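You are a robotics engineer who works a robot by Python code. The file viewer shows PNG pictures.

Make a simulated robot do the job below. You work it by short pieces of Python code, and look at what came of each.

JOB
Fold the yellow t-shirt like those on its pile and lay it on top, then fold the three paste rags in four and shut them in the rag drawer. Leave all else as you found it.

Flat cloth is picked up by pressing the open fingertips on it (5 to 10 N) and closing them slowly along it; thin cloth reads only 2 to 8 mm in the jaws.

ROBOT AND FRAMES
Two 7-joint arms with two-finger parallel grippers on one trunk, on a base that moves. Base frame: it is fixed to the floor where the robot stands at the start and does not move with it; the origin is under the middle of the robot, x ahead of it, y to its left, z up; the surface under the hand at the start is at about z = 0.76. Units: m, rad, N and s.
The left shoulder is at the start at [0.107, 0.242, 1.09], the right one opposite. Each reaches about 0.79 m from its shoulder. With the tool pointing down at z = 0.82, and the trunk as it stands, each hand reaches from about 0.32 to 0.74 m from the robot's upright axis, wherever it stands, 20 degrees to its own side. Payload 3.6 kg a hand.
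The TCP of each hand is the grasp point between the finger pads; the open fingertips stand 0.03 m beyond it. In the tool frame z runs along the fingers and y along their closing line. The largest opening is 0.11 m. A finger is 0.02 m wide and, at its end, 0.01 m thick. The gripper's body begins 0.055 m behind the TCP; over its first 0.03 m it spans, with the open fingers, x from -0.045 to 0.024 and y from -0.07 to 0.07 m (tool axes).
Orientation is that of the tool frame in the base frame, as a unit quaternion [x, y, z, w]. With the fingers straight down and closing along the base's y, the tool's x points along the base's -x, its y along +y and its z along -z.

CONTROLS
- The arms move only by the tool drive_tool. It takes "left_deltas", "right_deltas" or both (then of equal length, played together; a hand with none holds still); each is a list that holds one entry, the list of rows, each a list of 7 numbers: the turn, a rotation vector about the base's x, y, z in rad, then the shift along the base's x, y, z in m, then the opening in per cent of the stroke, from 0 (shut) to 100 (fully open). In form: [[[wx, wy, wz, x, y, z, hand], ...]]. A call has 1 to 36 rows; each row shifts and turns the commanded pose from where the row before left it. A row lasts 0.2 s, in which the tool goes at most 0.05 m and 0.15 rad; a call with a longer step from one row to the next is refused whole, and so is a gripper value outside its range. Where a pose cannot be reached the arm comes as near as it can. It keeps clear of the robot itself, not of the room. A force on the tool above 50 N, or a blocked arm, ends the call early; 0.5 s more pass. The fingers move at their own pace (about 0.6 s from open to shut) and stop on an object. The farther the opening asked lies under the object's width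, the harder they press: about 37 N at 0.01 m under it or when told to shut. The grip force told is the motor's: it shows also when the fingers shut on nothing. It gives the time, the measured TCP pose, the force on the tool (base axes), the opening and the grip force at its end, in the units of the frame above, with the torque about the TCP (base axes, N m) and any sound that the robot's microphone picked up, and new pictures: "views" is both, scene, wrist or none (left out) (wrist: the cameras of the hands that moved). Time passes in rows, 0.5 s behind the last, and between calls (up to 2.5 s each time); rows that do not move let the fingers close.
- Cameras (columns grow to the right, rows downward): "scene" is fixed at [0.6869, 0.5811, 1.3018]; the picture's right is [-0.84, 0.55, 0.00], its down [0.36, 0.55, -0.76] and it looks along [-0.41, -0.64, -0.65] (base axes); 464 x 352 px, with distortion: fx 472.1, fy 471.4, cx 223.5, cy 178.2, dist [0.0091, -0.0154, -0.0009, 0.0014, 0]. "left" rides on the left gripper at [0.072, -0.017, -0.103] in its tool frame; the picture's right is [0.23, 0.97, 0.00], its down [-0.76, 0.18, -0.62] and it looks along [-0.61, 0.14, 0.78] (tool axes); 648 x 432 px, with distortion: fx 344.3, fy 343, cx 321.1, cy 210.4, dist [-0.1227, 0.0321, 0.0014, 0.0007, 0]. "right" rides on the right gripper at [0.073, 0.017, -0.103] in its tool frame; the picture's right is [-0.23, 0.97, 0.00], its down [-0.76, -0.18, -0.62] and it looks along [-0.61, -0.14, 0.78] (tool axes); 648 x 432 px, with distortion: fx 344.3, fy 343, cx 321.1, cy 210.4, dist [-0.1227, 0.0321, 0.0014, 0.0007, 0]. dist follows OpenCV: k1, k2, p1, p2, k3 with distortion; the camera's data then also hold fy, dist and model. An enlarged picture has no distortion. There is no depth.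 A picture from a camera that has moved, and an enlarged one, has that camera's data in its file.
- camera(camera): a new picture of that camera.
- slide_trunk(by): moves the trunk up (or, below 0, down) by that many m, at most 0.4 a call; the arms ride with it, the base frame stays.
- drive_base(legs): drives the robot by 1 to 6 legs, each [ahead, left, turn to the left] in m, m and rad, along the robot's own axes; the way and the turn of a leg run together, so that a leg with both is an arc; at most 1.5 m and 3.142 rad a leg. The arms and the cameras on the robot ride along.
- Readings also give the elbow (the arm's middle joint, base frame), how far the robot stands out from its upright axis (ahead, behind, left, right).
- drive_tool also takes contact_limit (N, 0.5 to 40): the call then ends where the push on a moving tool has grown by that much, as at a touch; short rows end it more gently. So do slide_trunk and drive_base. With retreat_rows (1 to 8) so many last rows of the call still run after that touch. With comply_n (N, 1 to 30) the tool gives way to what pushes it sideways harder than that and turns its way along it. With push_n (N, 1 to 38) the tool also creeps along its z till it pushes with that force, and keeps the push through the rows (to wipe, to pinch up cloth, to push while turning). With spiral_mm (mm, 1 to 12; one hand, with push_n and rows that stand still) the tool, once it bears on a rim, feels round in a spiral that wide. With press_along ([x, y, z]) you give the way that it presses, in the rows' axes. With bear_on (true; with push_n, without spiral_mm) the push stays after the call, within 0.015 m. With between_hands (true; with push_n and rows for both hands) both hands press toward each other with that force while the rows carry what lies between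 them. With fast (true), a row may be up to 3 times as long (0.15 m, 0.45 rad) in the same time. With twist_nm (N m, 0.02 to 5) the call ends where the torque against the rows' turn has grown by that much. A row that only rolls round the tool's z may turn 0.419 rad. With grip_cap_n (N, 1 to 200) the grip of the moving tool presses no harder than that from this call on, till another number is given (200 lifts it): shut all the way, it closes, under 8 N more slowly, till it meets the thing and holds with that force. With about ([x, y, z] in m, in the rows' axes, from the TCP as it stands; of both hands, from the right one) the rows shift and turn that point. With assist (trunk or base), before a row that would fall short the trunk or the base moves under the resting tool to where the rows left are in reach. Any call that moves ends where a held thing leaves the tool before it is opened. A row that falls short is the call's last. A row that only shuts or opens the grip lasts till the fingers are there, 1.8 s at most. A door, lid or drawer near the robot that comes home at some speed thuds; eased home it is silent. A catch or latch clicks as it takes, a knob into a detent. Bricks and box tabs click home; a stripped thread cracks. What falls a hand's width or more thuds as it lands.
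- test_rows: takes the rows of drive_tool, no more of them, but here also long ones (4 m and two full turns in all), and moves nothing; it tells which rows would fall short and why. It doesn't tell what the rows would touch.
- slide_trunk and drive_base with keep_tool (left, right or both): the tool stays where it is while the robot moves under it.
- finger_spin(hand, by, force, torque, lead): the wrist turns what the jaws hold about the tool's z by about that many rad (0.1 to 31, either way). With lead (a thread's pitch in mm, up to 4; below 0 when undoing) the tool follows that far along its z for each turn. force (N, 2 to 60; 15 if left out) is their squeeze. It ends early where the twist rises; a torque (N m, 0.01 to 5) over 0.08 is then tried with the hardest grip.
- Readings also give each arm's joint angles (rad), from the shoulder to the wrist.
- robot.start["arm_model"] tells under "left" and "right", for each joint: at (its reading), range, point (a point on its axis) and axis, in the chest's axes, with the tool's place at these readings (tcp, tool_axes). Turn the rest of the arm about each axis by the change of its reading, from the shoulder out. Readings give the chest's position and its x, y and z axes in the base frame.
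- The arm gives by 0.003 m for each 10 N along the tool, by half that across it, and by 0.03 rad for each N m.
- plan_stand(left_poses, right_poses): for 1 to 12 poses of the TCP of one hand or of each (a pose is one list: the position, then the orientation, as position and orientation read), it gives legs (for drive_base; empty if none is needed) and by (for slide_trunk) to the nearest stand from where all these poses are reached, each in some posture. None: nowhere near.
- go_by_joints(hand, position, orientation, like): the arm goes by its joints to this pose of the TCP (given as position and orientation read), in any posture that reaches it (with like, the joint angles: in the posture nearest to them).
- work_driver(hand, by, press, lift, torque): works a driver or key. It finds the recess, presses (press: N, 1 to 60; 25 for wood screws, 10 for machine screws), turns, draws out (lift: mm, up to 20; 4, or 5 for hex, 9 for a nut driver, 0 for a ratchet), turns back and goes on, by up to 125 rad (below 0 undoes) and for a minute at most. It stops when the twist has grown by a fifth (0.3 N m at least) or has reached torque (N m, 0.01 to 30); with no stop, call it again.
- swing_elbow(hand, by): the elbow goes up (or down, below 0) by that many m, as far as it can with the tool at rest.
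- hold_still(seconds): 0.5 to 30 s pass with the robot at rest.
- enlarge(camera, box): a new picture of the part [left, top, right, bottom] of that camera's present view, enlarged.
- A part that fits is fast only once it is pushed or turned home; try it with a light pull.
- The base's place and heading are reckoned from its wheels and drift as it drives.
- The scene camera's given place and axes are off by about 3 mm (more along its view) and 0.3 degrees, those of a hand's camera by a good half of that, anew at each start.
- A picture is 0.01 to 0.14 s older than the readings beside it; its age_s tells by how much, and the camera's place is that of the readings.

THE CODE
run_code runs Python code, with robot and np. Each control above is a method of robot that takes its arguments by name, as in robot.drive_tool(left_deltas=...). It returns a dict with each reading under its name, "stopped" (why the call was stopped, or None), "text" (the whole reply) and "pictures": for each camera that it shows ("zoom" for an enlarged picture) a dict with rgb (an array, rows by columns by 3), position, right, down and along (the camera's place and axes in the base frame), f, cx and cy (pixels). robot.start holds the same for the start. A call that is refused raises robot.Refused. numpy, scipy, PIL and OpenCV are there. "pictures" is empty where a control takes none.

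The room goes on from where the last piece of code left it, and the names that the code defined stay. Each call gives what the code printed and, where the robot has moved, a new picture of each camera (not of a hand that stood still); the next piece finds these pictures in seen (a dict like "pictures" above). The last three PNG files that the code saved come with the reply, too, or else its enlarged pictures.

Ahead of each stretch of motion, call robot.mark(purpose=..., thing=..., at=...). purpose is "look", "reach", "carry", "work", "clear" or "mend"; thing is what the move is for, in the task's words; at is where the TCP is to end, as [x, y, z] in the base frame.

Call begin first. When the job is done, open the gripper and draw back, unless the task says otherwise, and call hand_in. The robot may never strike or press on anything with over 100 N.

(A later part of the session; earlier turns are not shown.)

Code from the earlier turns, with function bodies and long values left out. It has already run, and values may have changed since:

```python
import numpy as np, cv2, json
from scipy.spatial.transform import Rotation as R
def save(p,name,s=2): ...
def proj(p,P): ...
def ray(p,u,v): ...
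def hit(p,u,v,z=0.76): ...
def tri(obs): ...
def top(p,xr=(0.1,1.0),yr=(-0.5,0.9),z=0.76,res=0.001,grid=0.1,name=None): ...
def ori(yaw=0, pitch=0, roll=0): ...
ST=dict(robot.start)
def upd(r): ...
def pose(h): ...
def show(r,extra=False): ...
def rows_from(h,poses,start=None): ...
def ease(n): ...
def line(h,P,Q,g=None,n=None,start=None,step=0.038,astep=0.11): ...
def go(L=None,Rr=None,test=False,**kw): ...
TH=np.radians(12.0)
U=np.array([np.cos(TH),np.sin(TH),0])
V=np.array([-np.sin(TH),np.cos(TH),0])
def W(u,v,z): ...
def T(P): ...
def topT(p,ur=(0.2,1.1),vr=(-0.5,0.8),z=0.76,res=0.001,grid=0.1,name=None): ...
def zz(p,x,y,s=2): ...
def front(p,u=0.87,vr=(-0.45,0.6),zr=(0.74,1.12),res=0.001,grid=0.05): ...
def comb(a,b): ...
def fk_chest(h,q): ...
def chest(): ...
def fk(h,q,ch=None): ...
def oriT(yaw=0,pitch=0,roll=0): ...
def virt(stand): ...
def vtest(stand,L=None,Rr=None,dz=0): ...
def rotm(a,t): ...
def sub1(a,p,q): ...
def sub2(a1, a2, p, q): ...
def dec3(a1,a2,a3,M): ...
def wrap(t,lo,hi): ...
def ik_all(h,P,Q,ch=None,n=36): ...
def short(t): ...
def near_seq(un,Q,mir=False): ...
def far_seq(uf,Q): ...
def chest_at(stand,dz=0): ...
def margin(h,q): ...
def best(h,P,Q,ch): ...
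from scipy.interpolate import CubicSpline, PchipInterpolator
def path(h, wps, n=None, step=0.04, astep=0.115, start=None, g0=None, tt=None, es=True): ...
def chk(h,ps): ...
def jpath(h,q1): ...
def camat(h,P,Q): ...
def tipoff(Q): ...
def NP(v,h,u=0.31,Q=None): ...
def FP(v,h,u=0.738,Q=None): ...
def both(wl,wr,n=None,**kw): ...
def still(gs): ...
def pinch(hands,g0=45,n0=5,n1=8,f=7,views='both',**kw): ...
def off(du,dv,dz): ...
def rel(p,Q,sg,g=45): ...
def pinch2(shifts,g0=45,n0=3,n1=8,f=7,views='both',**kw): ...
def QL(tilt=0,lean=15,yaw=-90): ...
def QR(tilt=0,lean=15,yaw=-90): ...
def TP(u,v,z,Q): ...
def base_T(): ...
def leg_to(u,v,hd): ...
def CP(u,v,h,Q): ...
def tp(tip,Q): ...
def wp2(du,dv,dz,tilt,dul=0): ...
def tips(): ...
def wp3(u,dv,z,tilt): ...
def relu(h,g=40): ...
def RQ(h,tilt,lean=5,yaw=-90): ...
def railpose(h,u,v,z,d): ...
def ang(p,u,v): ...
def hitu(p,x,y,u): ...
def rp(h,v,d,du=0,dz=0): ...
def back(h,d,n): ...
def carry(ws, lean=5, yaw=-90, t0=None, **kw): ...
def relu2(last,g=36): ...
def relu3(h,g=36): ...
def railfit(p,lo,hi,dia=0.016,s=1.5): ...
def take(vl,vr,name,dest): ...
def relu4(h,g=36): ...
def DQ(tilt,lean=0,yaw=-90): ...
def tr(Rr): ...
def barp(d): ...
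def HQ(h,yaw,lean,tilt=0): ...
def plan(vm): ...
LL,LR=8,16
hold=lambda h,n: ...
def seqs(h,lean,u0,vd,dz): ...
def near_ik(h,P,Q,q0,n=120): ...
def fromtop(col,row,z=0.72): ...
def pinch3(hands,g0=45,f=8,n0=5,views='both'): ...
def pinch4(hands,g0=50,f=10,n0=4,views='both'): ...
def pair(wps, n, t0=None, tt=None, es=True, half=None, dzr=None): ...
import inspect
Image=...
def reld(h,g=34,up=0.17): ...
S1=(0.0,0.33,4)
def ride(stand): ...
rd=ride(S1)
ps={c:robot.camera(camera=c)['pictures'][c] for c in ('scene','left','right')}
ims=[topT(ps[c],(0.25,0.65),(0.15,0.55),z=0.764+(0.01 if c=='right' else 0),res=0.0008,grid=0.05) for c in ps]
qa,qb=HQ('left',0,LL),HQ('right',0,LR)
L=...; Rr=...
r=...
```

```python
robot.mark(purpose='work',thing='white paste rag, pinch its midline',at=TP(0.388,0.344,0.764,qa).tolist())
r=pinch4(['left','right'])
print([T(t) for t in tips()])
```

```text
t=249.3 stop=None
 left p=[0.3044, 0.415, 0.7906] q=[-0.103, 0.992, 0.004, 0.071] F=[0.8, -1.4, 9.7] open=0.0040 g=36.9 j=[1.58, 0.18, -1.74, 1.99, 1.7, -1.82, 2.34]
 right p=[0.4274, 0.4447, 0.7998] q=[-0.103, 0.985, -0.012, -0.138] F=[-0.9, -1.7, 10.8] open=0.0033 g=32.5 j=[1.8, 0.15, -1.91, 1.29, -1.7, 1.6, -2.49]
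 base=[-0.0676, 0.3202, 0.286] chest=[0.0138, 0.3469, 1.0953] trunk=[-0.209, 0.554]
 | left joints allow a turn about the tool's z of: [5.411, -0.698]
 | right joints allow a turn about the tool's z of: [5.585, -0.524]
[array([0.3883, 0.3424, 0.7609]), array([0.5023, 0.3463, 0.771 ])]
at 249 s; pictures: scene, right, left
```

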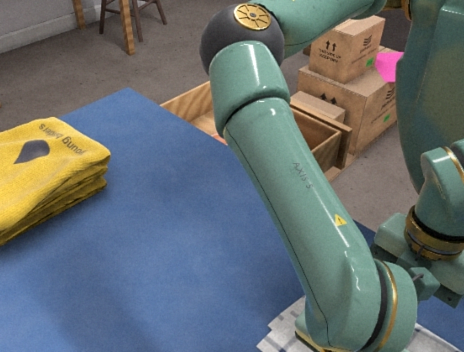

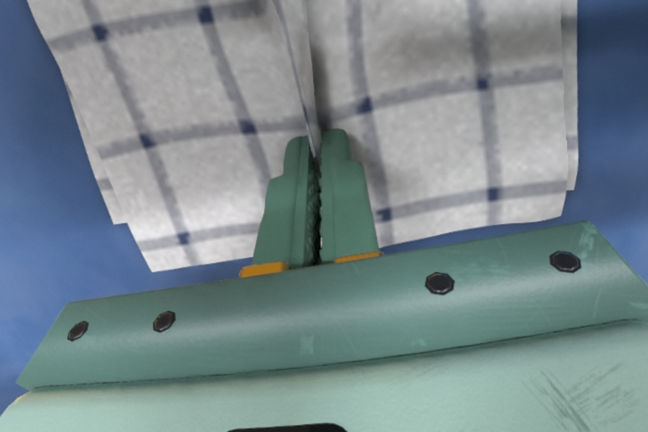

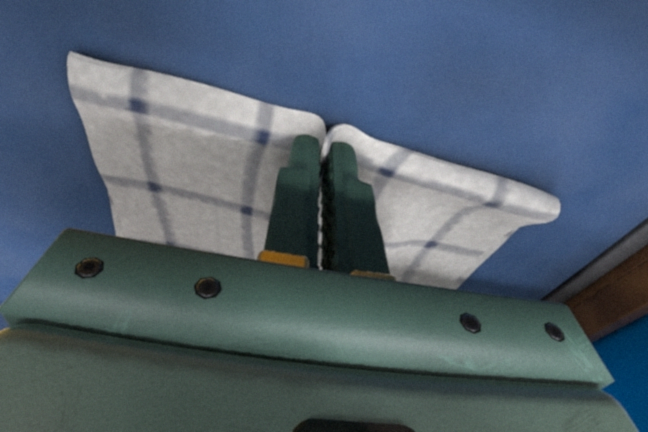

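```python
PT=(0,0)
a,b=tips(); c=(a+b)/2
y0=np.degrees(np.arctan2((a-b)@V,(a-b)@U))-180; print(y0)
def pair2(wps,n,t0=None,tt=None,es=True,half=None,dzr=None):
    a,b=t0 or tips(); c0=(a+b)/2; half=np.linalg.norm((a-b)[:2])/2 if half is None else half; dzr=b[2]-a[2] if dzr is None else dzr
    y0=np.degrees(np.arctan2((a-b)@V,(a-b)@U))-180; y0+=360*round((PT[1]-y0)/360)
    pts=np.array([[c0@U,c0@V,a[2],y0,PT[0]]]+[list(w) for w in wps],float)
    d=np.maximum(np.linalg.norm(np.diff(pts[:,:3],axis=0),axis=1)/0.035,np.abs(np.diff(pts[:,3]))/6)
    t=np.r_[0,np.cumsum(np.maximum(d,0.5))] if tt is None else np.array(tt,float); t/=t[-1]
    X=PchipInterpolator(t,pts)(np.clip(ease(n) if es else np.arange(1,n+1)/n,0,1)); L=[];Rr=[]
    for k,(u,v,z,y,tl) in enumerate(X):
        dd=np.cos(np.radians(y+180))*U+np.sin(np.radians(y+180))*V
        yy=y+(PT[1]-y0)*(1-(k+1)/n)
        qa,qb=HQ('left',yy,LL,tl),HQ('right',yy,LR,tl)
        L.append((tp(W(u,v,z)+half*dd,qa),qa,0));Rr.append((tp(W(u,v,z+dzr)-half*dd,qb),qb,0))
    return L,Rr,(X[-1][4],X[-1][3])
L,Rr,PTn=pair2([(c@U,c@V,0.80,0,0),(c@U+0.005,c@V-0.012,0.865,-6,0),(c@U+0.012,c@V-0.04,0.905,-16,0)],n=12)
print(chk('left',L),chk('right',Rr))
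r=go(L,Rr,test=True)
if 'every row' in r['text']:
    robot.mark(purpose='work',thing='white paste rag, second fold',at=L[-1][0].tolist())
    r=go(L,Rr,views='both'); PT=PTn
    print([T(t) for t in tips()], T(np.array(ST['left_elbow'])))
    for c_ in ('scene','left','right'): save(r['pictures'][c_],c_+'_now.png',1.6)
```

```text
-358.0700330909407
(12, np.float64(0.017), np.float64(0.039)) (12, np.float64(0.018), np.float64(0.039))
every row is in reach
t=252.2 stop=None
 left p=[0.3235, 0.3983, 0.9309] q=[0.032, 0.997, 0.0, 0.071] F=[4.0, 0.1, -0.2] open=0.0033 g=36.9 j=[1.87, 0.13, -1.52, 1.97, 2.13, -1.95, 2.12]
 right p=[0.4485, 0.3884, 0.9401] q=[0.032, 0.99, 0.003, -0.14] F=[-3.7, 0.5, -0.2] open=0.0033 g=31.9 j=[2.07, 0.4, -1.83, 1.5, -1.61, 1.79, -2.33]
 base=[-0.0676, 0.3202, 0.288] chest=[0.0154, 0.3478, 1.0951] trunk=[-0.209, 0.554]
 | left joints allow a turn about the tool's z of: [5.585, -1.92]
 | right joints allow a turn about the tool's z of: [5.76, -0.524]
[array([0.4034, 0.3213, 0.9012]), array([0.5114, 0.2888, 0.9113])] [0.3966 0.6159 1.108 ]
at 252 s; pictures: scene, right, left, scene_now.png, left_now.png, right_now.png
```

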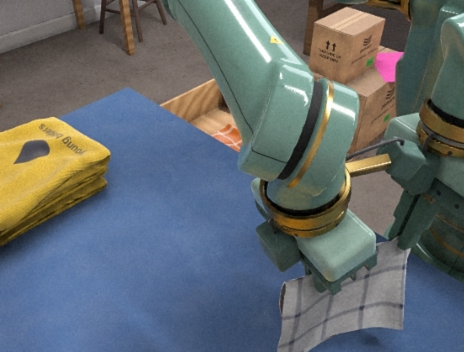

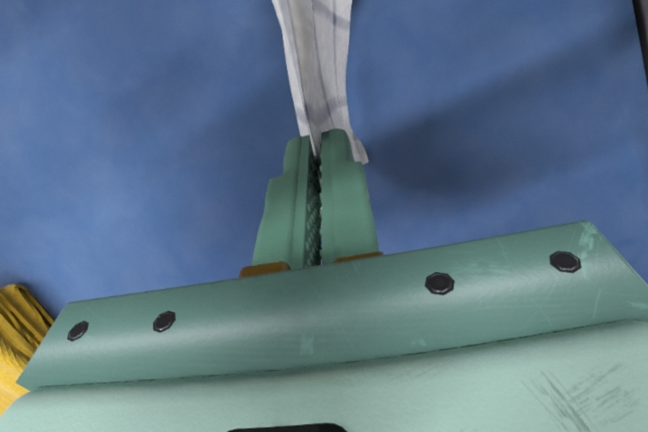

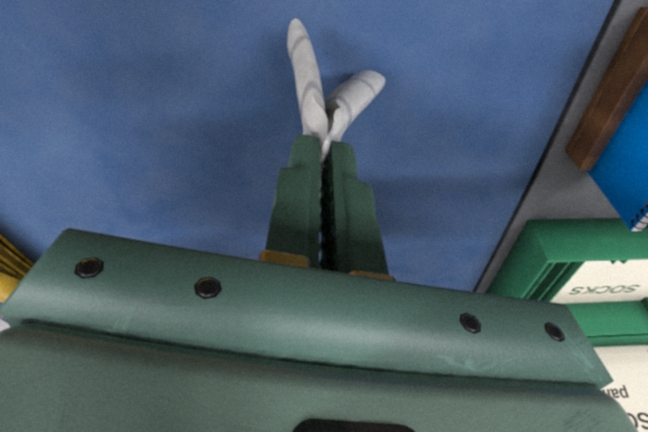

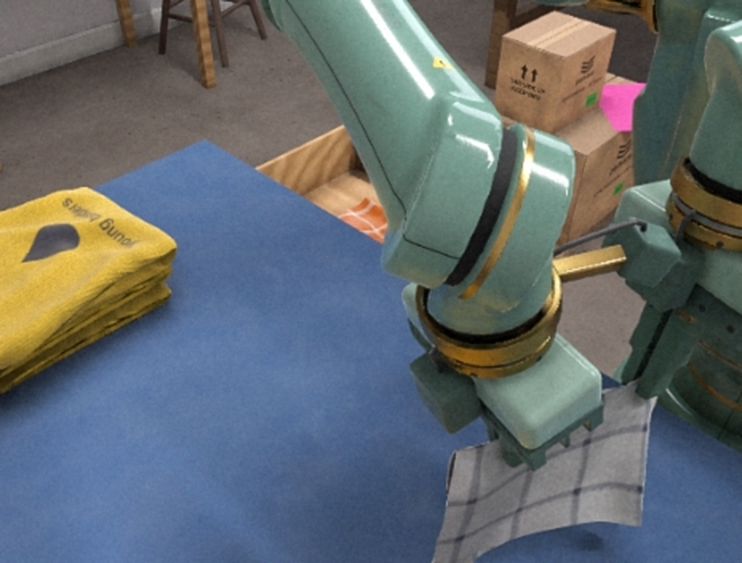

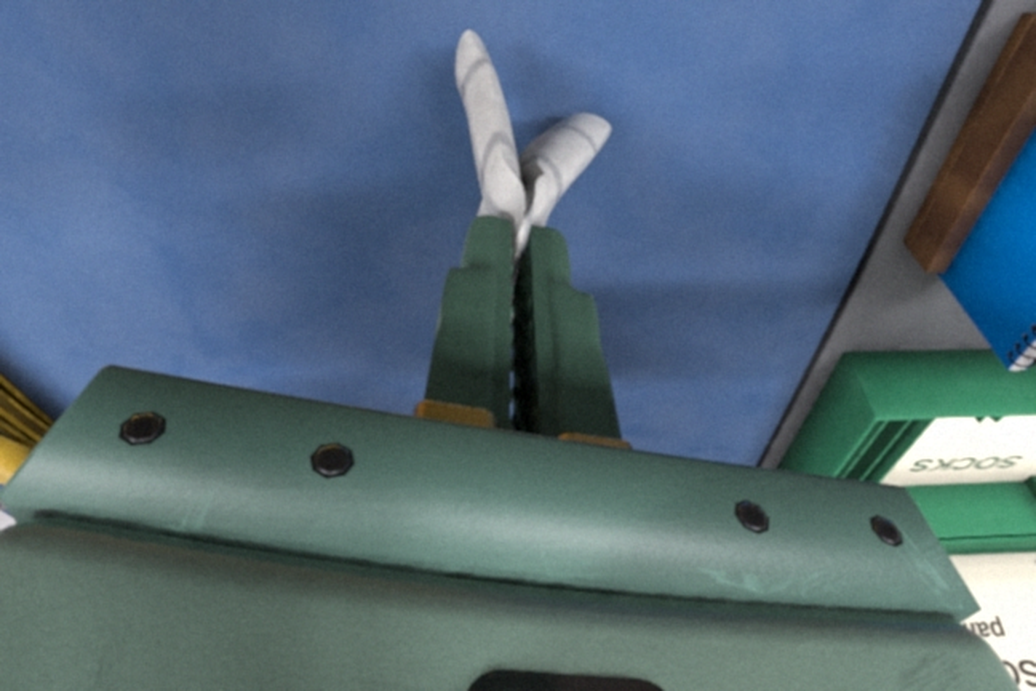

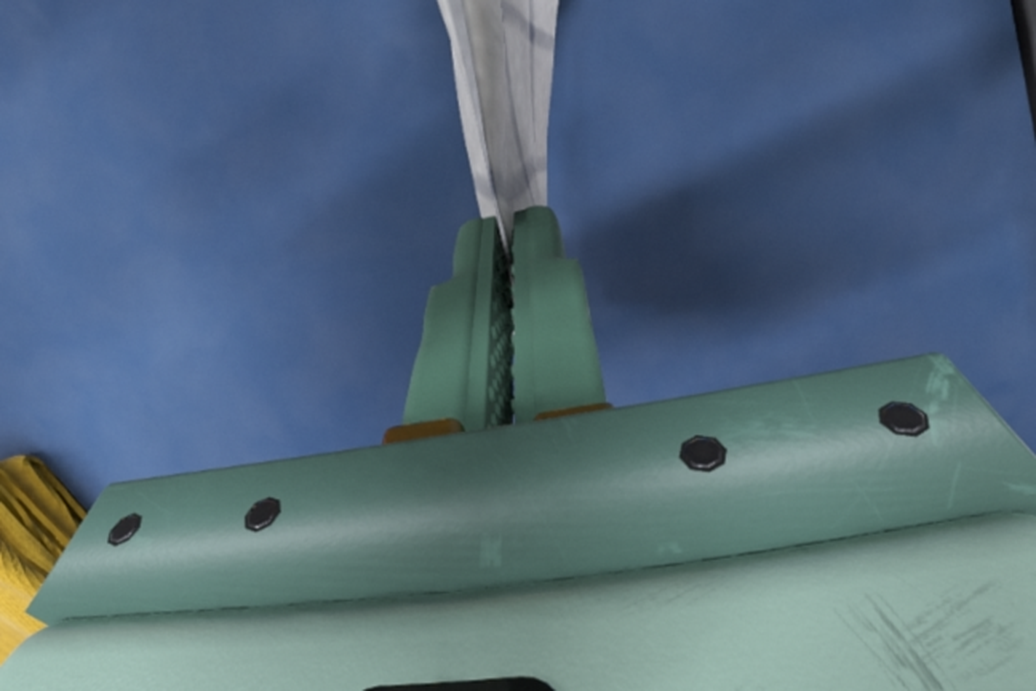

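```python
S2=(0.002,0.301,-56.6)
robot.mark(purpose='carry',thing='white paste rag into the rag drawer',at=TP(0.12,-0.09,0.66,HQ('left',-90,LL,0)).tolist())
hd0=base_T()[2]
r=upd(robot.drive_base(legs=[leg_to(*S2)])); show(r); print(base_T(),[T(t) for t in tips()],T(np.array(ST['left_elbow'])))
PT=(PT[0],PT[1]+base_T()[2]-hd0); print(PT)
ps={c:robot.camera(camera=c)['pictures'][c] for c in ('scene','left','right')}
ims=[topT(ps[c],(0.0,0.32),(-0.35,0.05),z=0.638+(0.01 if c=='right' else 0),res=0.0008,grid=0.05) for c in ps]
Image.fromarray(np.hstack(ims)).save('top.png')
```

```text
t=255.5 stop=None
 left p=[0.1997, -0.0046, 0.931] q=[0.526, 0.847, -0.035, 0.061] F=[2.1, -2.7, -0.1] open=0.0033 g=37.4 j=[1.87, 0.13, -1.52, 1.97, 2.13, -1.95, 2.12]
 right p=[0.2543, -0.1174, 0.9399] q=[0.522, 0.841, 0.072, -0.12] F=[-1.5, 3.2, -0.2] open=0.0033 g=32.1 j=[2.06, 0.4, -1.83, 1.5, -1.61, 1.79, -2.33]
 base=[-0.0599, 0.2964, -0.76] chest=[0.0023, 0.2374, 1.0952] trunk=[-0.208, 0.555]
[ 3.00000000e-03  3.02400000e-01 -5.55447924e+01] [array([ 0.1956, -0.0501,  0.9013]), array([ 0.2222, -0.1597,  0.9111])] [0.448  0.1021 1.1082]
(np.float64(0.0), np.float64(-76.04597692971026))
at 256 s; pictures: scene, right, left, top.png
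```

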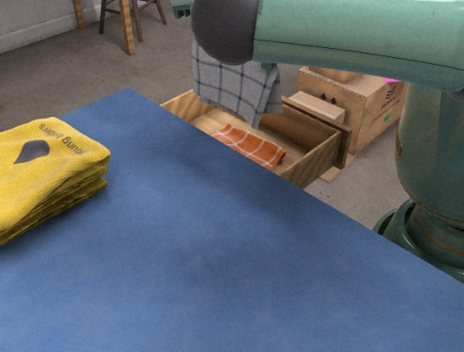

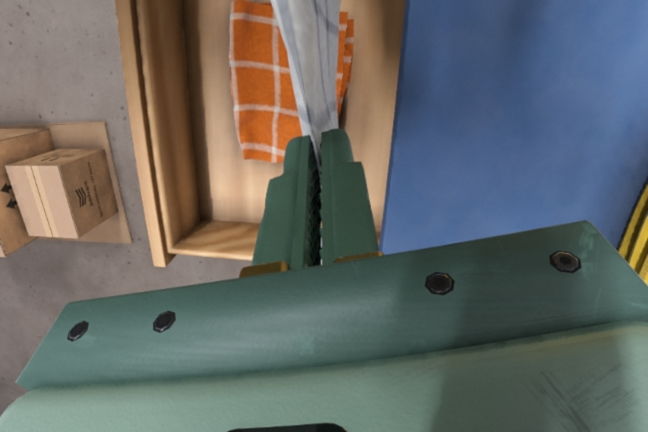

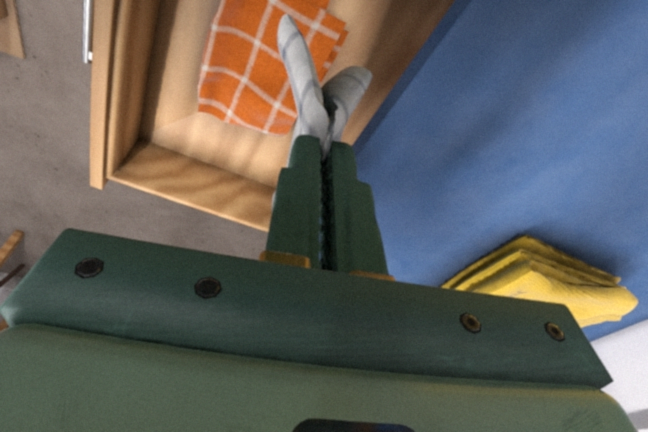

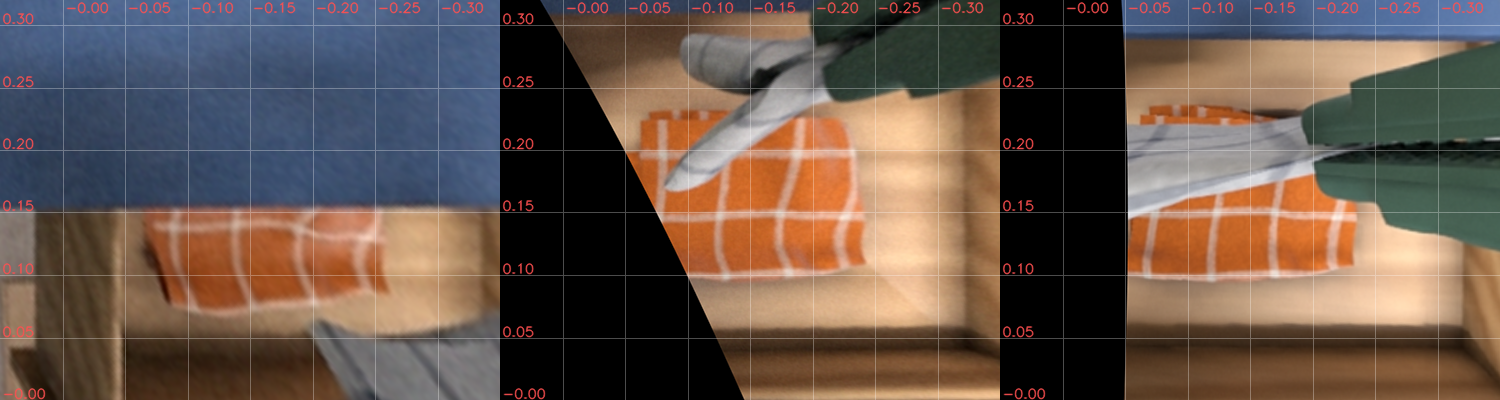

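```python
a,b=tips(); half=np.linalg.norm((a-b)[:2])/2-0.0006
L,Rr,PTn=pair2([(0.212,-0.128,0.872,-86,2),(0.218,-0.138,0.83,-90,8),(0.240,-0.138,0.78,-90,14),(0.236,-0.138,0.752,-90,14),(0.19,-0.138,0.729,-90,12)],n=17,half=half)
print(chk('left',L),chk('right',Rr))
r=go(L,Rr,test=True)
if 'every row' in r['text']:
    r=go(L,Rr,views='both'); PT=PTn
    print([T(t) for t in tips()], T(np.array(ST['left_elbow'])))
    for c_ in ('left','right'): save(r['pictures'][c_],c_+'_now.png',1.6)
```

```text
(17, np.float64(0.018), np.float64(0.05)) (17, np.float64(0.018), np.float64(0.06))
every row is in reach
t=261.7 stop=None
 left p=[0.1957, -0.0381, 0.7582] q=[0.619, 0.774, 0.036, 0.123] F=[0.5, 0.6, 0.4] open=0.0031 g=36.9 j=[1.48, -0.04, -1.74, 1.67, 1.64, -1.95, 1.81]
 right p=[0.2215, -0.1595, 0.7673] q=[0.632, 0.756, 0.168, -0.044] F=[0.5, 0.8, 0.4] open=0.0033 g=32.2 j=[1.66, 0.66, -1.81, 1.61, -1.74, 1.23, -1.99]
 base=[-0.0599, 0.2964, -0.76] chest=[0.0019, 0.2373, 1.0957] trunk=[-0.208, 0.555]
 | left joints allow a turn about the tool's z of: [4.712, -1.222]
 | right joints allow a turn about the tool's z of: [5.061, -0.873]
[array([ 0.1898, -0.0823,  0.7292]), array([ 0.1897, -0.1939,  0.7391])] [0.3924 0.0905 0.984 ]
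at 262 s; pictures: scene, right, left, left_now.png, right_now.png
```

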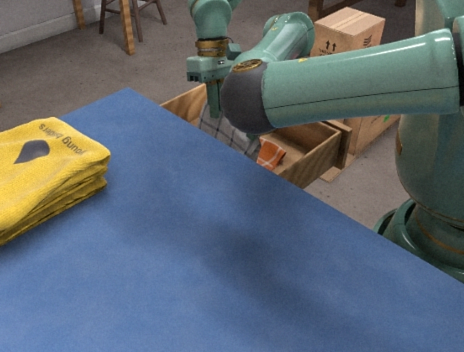

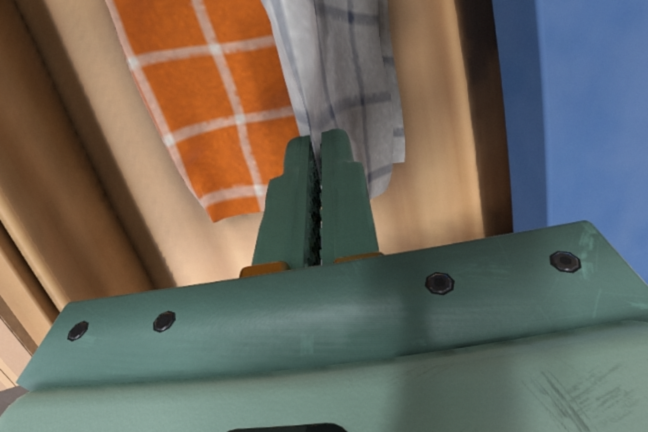

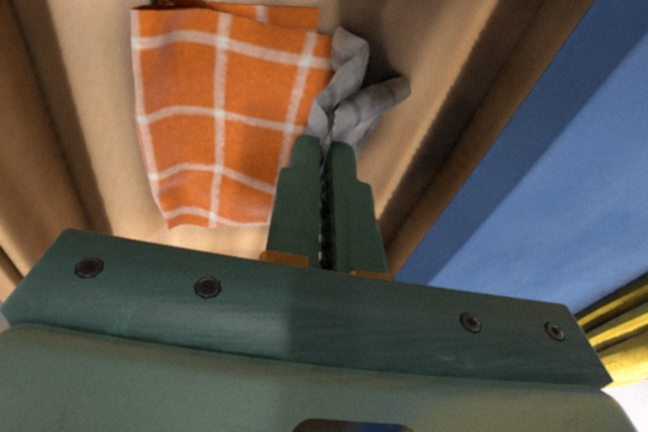

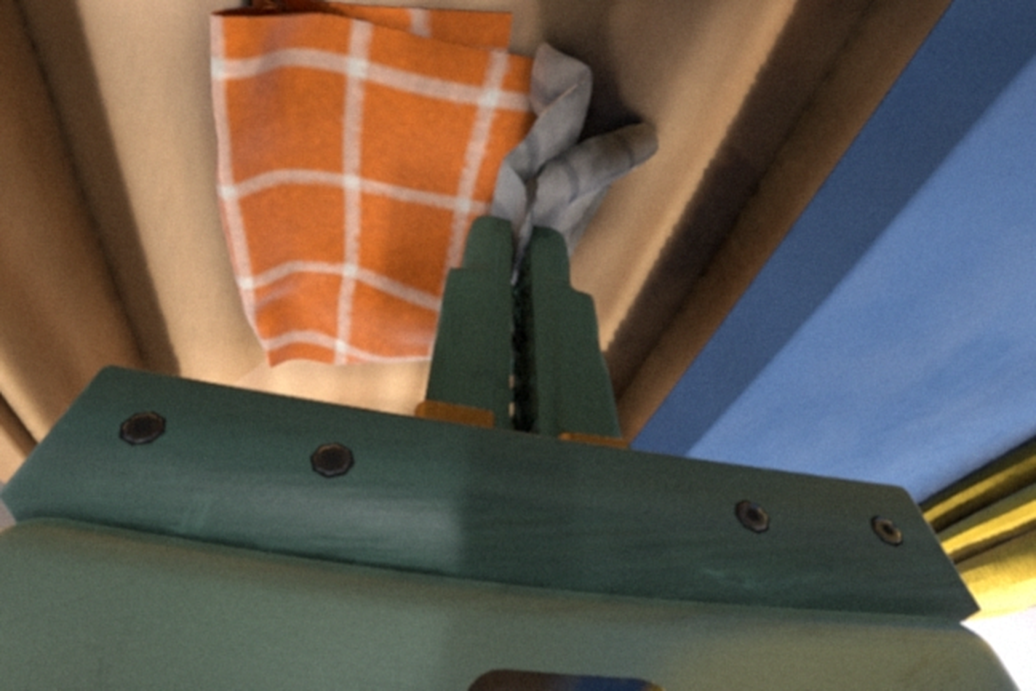

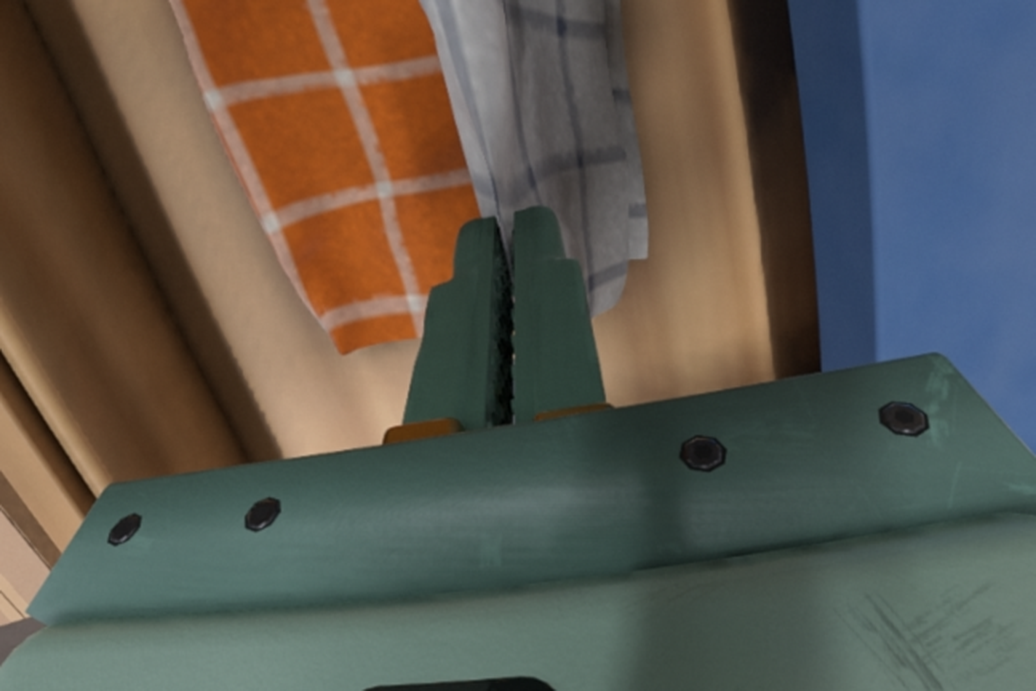

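```python
L,Rr,PTn=pair2([(0.15,-0.138,0.703,-90,7),(0.125,-0.138,0.678,-90,2),(0.117,-0.138,0.661,-90,0)],n=8)
print(chk('left',L),chk('right',Rr))
r=go(L,Rr,test=True)
if 'every row' in r['text']:
    r=go(L,Rr,views='both',contact_limit=6); PT=PTn
    print([T(t) for t in tips()], T(np.array(ST['left_elbow'])))
    for c in ('left','right'): save(r['pictures'][c],c+'_now.png',1.6)
```

```text
(8, np.float64(0.015), np.float64(0.04)) (8, np.float64(0.015), np.float64(0.04))
every row is in reach
t=266.2 stop=None
 left p=[0.1309, -0.0524, 0.691] q=[0.628, 0.775, -0.043, 0.053] F=[0.9, 0.1, 0.5] open=0.0031 g=37.0 j=[1.26, -0.11, -1.72, 1.5, 1.41, -1.68, 1.6]
 right p=[0.1559, -0.1734, 0.6993] q=[0.623, 0.769, 0.089, -0.108] F=[-0.3, 0.3, -0.2] open=0.0033 g=31.9 j=[1.6, 0.67, -1.94, 1.56, -1.8, 1.28, -2.07]
 base=[-0.0599, 0.2964, -0.76] chest=[0.0015, 0.237, 1.0959] trunk=[-0.208, 0.555]
 | left joints allow a turn about the tool's z of: [4.538, -1.396]
 | right joints allow a turn about the tool's z of: [5.585, -0.873]
[array([ 0.1171, -0.0826,  0.6613]), array([ 0.1165, -0.1937,  0.6705])] [0.3555 0.1045 0.926 ]
at 266 s; pictures: scene, right, left, left_now.png, right_now.png
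```

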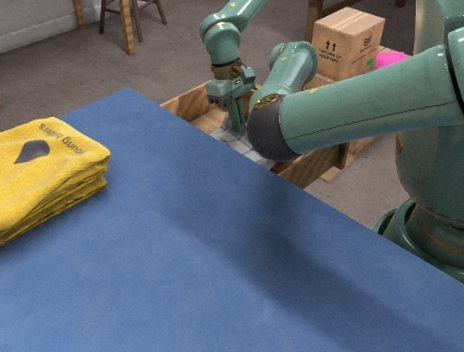

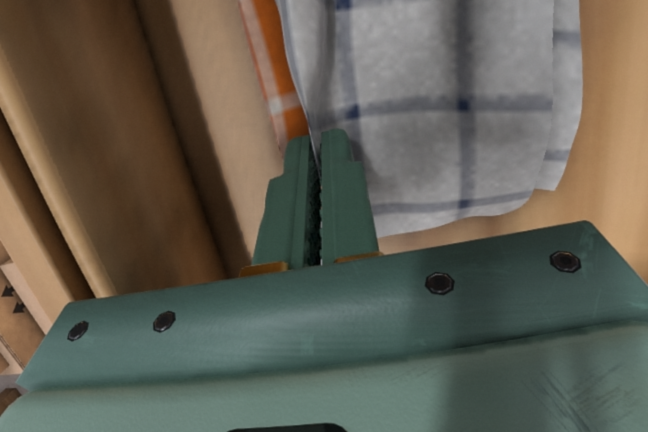

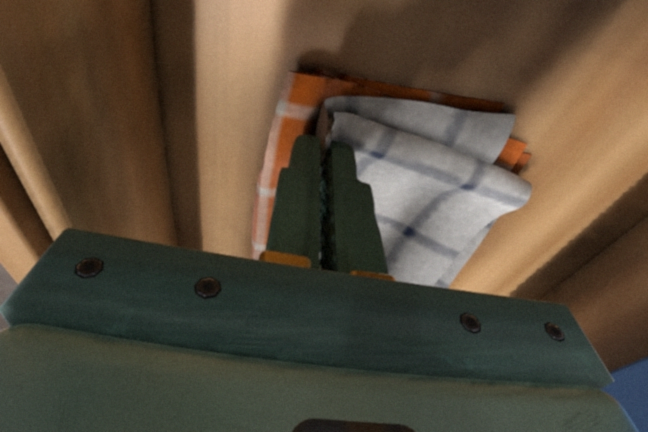

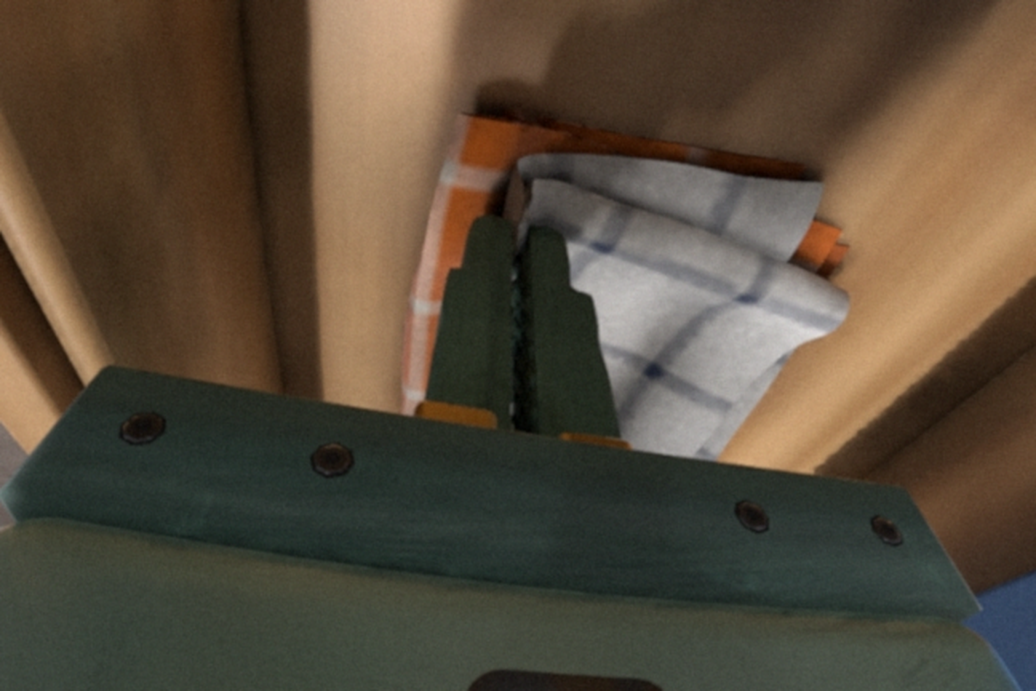

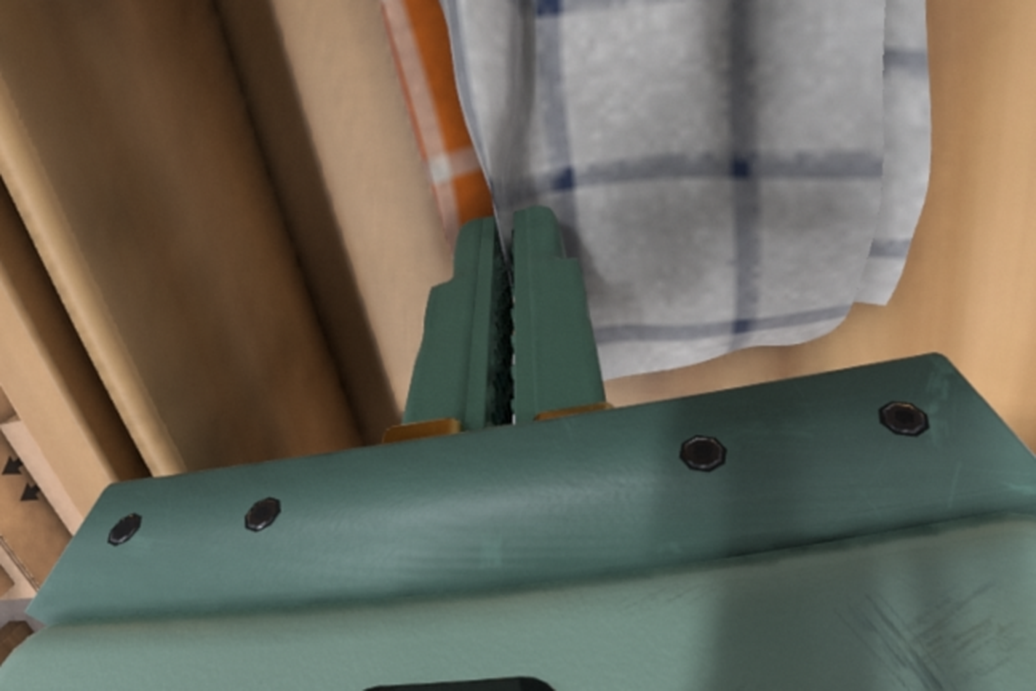

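```python
L,Rr=reld('left'),reld('right')
r=go(L,Rr,test=True)
if 'every row' in r['text']:
    robot.mark(purpose='clear',thing='white paste rag',at=L[-1][0].tolist())
    r=go(L,Rr,views='both')
    print([T(t) for t in tips()], T(np.array(ST['left_elbow'])))
    save(r['pictures']['left'],'left_now.png',1.6)
    z=robot.enlarge(camera='scene',box=[150,70,360,200])['pictures']['zoom']; save(z,'z.png',1.5)
    a=topT(r['pictures']['left'],(0.0,0.32),(-0.35,0.05),z=0.648,res=0.0008,grid=0.05); b=topT(r['pictures']['right'],(0.0,0.32),(-0.35,0.05),z=0.658,res=0.0008,grid=0.05)
    Image.fromarray(np.hstack([a,b])).save('top.png')
```

```text
every row is in reach
t=269.4 stop=None
 left p=[0.1744, -0.0429, 0.8742] q=[0.627, 0.776, -0.042, 0.052] F=[0.8, -0.2, -0.3] open=0.0372 g=0.0 j=[1.65, 0.01, -1.52, 1.8, 1.94, -1.96, 1.81]
 right p=[0.1995, -0.1644, 0.8823] q=[0.622, 0.771, 0.086, -0.108] F=[0.0, 0.5, -0.1] open=0.0372 g=0.0 j=[1.95, 0.64, -1.84, 1.66, -1.69, 1.65, -2.1]
 base=[-0.0599, 0.2964, -0.76] chest=[0.0017, 0.2369, 1.0956] trunk=[-0.208, 0.555]
 | left joints allow a turn about the tool's z of: [5.236, -2.094]
 | right joints allow a turn about the tool's z of: [5.585, -0.873]
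[array([ 0.1617, -0.0822,  0.8445]), array([ 0.1609, -0.1941,  0.8534])] [0.4148 0.0854 1.0431]
at 269 s; pictures: scene, right, left, left_now.png, z.png, top.png
```

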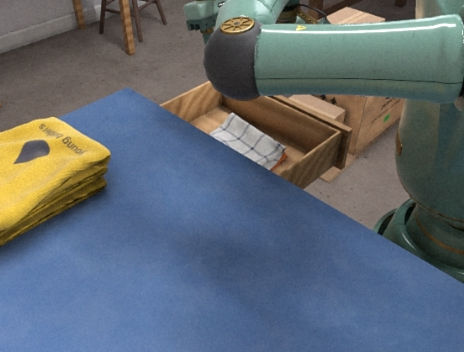

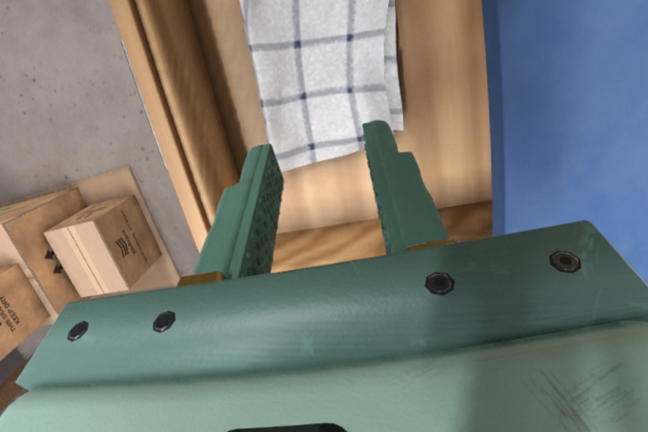

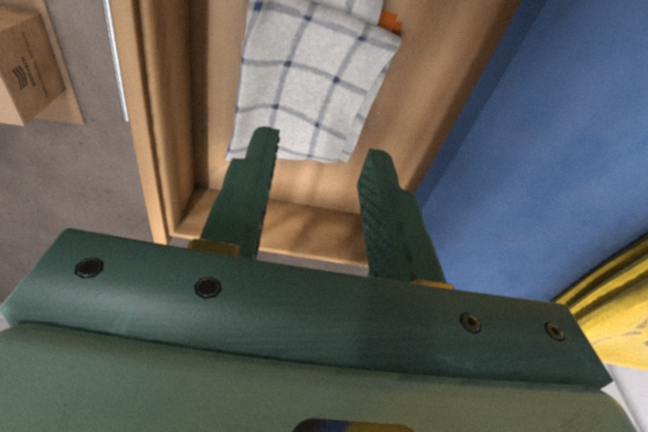

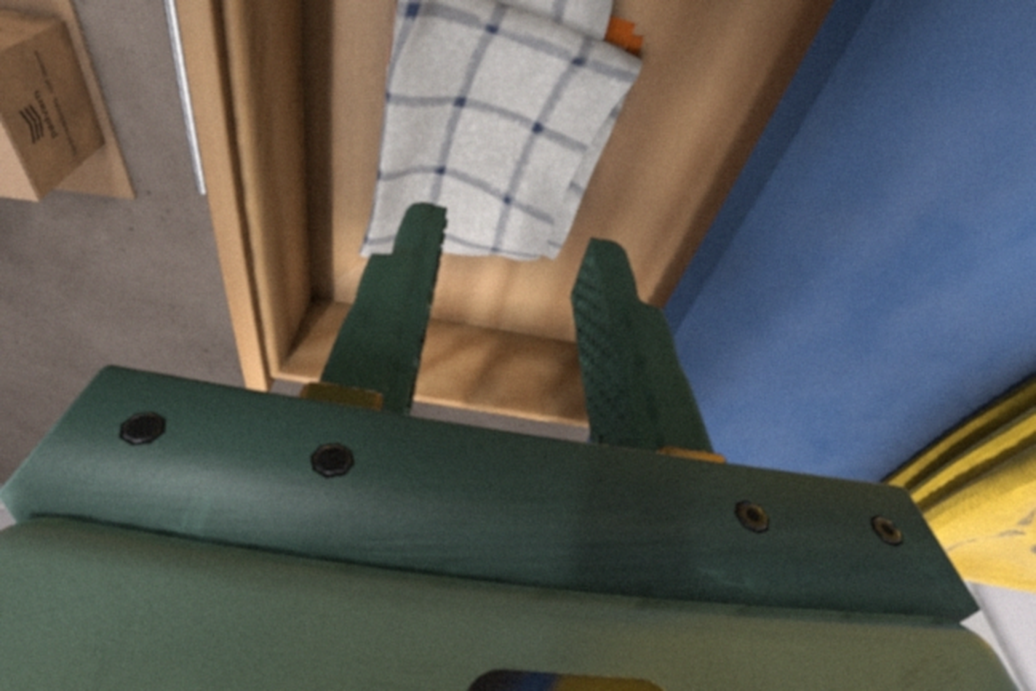

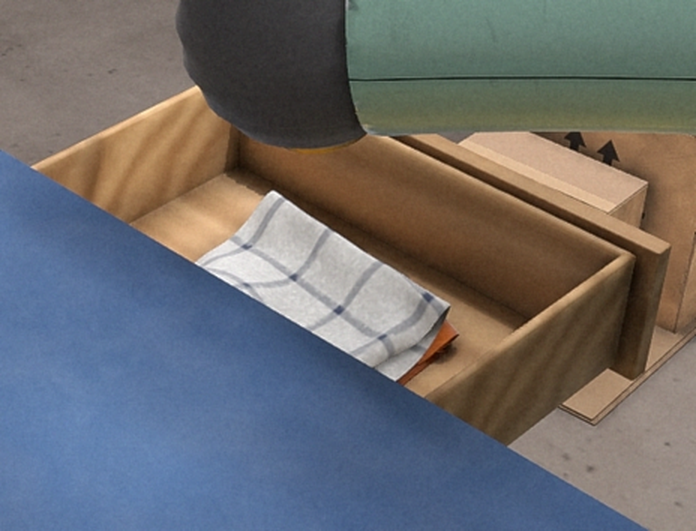

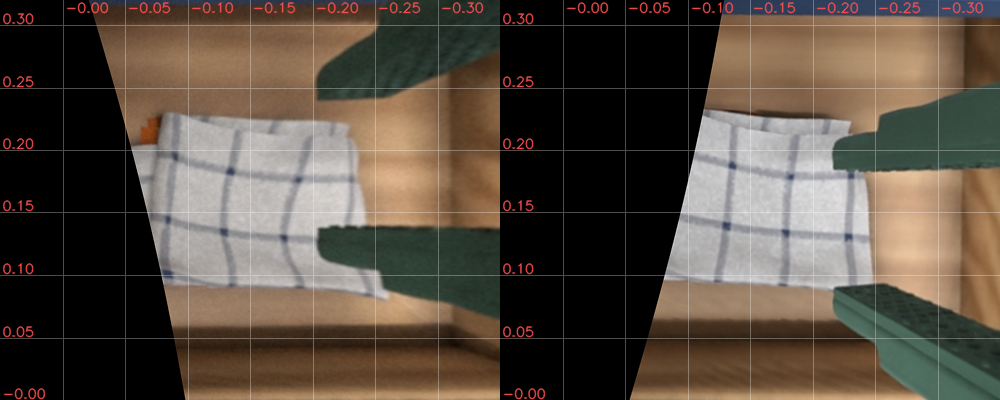

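```python
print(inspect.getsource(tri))
pl=r['pictures']['left']; pr=r['pictures']['right']
print(T(tri(zz(z,273,190,1.5),zz(pl,363,254,1.6))[0]) if isinstance(tri(zz(z,273,190,1.5),zz(pl,363,254,1.6)),tuple) else T(tri(zz(z,273,190,1.5),zz(pl,363,254,1.6))))
```

```text
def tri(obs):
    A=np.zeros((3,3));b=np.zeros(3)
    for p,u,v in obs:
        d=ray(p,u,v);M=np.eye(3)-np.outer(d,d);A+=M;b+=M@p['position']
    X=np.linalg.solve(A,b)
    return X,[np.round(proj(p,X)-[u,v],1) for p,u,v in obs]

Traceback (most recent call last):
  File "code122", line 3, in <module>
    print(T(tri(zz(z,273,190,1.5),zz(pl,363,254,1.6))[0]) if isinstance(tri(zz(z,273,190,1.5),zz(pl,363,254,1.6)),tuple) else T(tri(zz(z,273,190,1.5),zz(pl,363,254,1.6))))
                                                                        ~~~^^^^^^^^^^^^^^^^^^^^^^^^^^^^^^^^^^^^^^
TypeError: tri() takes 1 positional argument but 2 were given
at 269 s; pictures: none, as the robot has not moved
```

```python
for obs in ([zz(z,273,190,1.5),zz(pl,363,254,1.6)],[zz(z,428,297,1.5),zz(pl,412,9,1.6)],[zz(z,295,276,1.5),zz(pl,441,170,1.6)],[zz(z,340,310,1.5),zz(pl,460,102,1.6)]):
    X,e=tri(obs); print(T(X).round(3),e)
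```

```text
[ 0.089 -0.24   0.677] [array([2.9, 3.1]), array([0.2, 4.2])]
[ 0.106 -0.079  0.676] [array([3.5, 1.2]), array([1.6, 4.9])]
[ 0.132 -0.177  0.655] [array([3.1, 2.3]), array([0.5, 4. ])]
[ 0.136 -0.13   0.653] [array([3. , 1.7]), array([0.7, 3.8])]
at 269 s; pictures: none, as the robot has not moved
```

```python
S0=(0.020,0.343,0)
rd=ride(S0); print({h:T(rd[h][0]).round(3) for h in rd})
def toRail(vl,vr,d,st=None,n=None):
    qa,qb=QL(28,8,-68),QR(28,12,-68)
    wl=[(TP(0.60,vl-0.06,0.97,qa),qa,36),(*rp('left',vl,d-0.05),36),(*rp('left',vl,d),36)]
    wr=[(TP(0.66,vr-0.015,0.98,qb),qb,36),(*rp('right',vr,d-0.05),36),(*rp('right',vr,d),36)]
    sl=None if st is None else st['left']; sr=None if st is None else st['right']
    n=n or max(len(path('left',wl,start=sl)),len(path('right',wr,start=sr)))
    return path('left',wl,n=n,start=sl),path('right',wr,n=n,start=sr)
L,Rr=toRail(0.444,0.241,-0.05,rd); print(len(L)); print(short(vtest(S0,L,Rr)))
for P,Q,g in L[::2]: print(T(P+0.03*Q.apply([0,0,1])).round(3),T(P-0.2*Q.apply([0,0,1])).round(3))
```

```text
{'left': array([0.424, 0.258, 0.874]), 'right': array([0.526, 0.188, 0.882])}
16
OK
[0.438 0.268 0.855] [0.407 0.281 1.082]
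[0.472 0.299 0.882] [0.423 0.302 1.107]
[0.519 0.335 0.917] [0.446 0.328 1.135]
[0.576 0.371 0.955] [0.476 0.358 1.162]
[0.641 0.405 0.997] [0.512 0.394 1.186]
[0.712 0.434 1.04 ] [0.556 0.432 1.209]
[0.773 0.449 1.065] [0.597 0.457 1.213]
[0.816 0.448 1.053] [0.634 0.461 1.194]
at 269 s; pictures: scene
```

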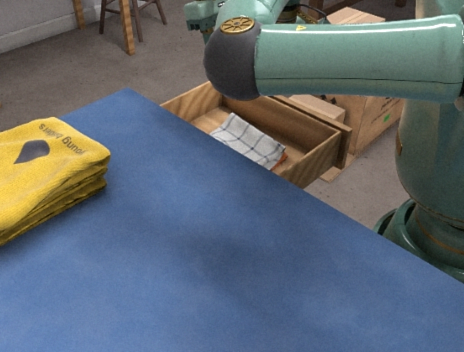

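```python
robot.mark(purpose='reach',thing='red paste rag on the rail',at=rp('left',0.444,0.012)[0].tolist())
r=upd(robot.drive_base(legs=[leg_to(*S0)])); show(r); print(base_T())
if r['stopped'] is None:
    L,Rr=toRail(0.444,0.241,-0.045); print(chk('left',L),chk('right',Rr))
    r=go(L,Rr,test=True)
    if 'every row' in r['text']:
        r=go(L,Rr,views='wrist'); print([T(t) for t in tips()], T(np.array(ST['left_elbow'])))
        zl=robot.enlarge(camera='left',box=[230,0,460,153])['pictures']['zoom']; zr=robot.enlarge(camera='right',box=[220,90,460,250])['pictures']['zoom']
        save(zl,'zl.png',1.5); save(zr,'zr.png',1.5); pl=r['pictures']['left']; pr=r['pictures']['right']
```

```text
t=272.4 stop=None
 left p=[0.3604, 0.3467, 0.8736] q=[0.19, 0.979, -0.013, 0.065] F=[0.6, 0.6, 0.0] open=0.0372 g=0.0 j=[1.65, 0.01, -1.52, 1.8, 1.94, -1.96, 1.81]
 right p=[0.4755, 0.2996, 0.882] q=[0.187, 0.973, 0.025, -0.136] F=[-0.4, -0.1, 0.1] open=0.0372 g=0.0 j=[1.95, 0.64, -1.84, 1.66, -1.69, 1.65, -2.1]
 base=[-0.0531, 0.3453, 0.217] chest=[0.0319, 0.3598, 1.0955] trunk=[-0.209, 0.554]
[0.0199     0.3488     0.43318415]
(16, np.float64(0.044), np.float64(0.113)) (16, np.float64(0.032), np.float64(0.126))
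every row is in reach
t=276.6 stop=None
 left p=[0.7002, 0.6072, 1.0524] q=[0.55, 0.71, 0.316, 0.305] F=[2.3, 2.2, 0.3] open=0.0400 g=0.0 j=[1.74, 0.16, -1.08, 0.96, 1.07, -1.39, -0.41]
 right p=[0.7403, 0.4001, 1.0644] q=[0.581, 0.685, 0.365, 0.244] F=[0.8, 0.9, 0.4] open=0.0400 g=0.0 j=[2.03, 0.27, -1.67, 1.02, -2.34, 1.14, -0.9]
 base=[-0.053, 0.3453, 0.215] chest=[0.0321, 0.3603, 1.0955] trunk=[-0.209, 0.554]
 | left joints allow a turn about the tool's z of: [2.618, -4.014]
 | right joints allow a turn about the tool's z of: [4.189, -2.269]
[array([0.8348, 0.4468, 1.034 ]), array([0.8309, 0.2391, 1.046 ])] [0.4348 0.6162 1.082 ]
at 277 s; pictures: scene, right, left, zl.png, zr.png
```

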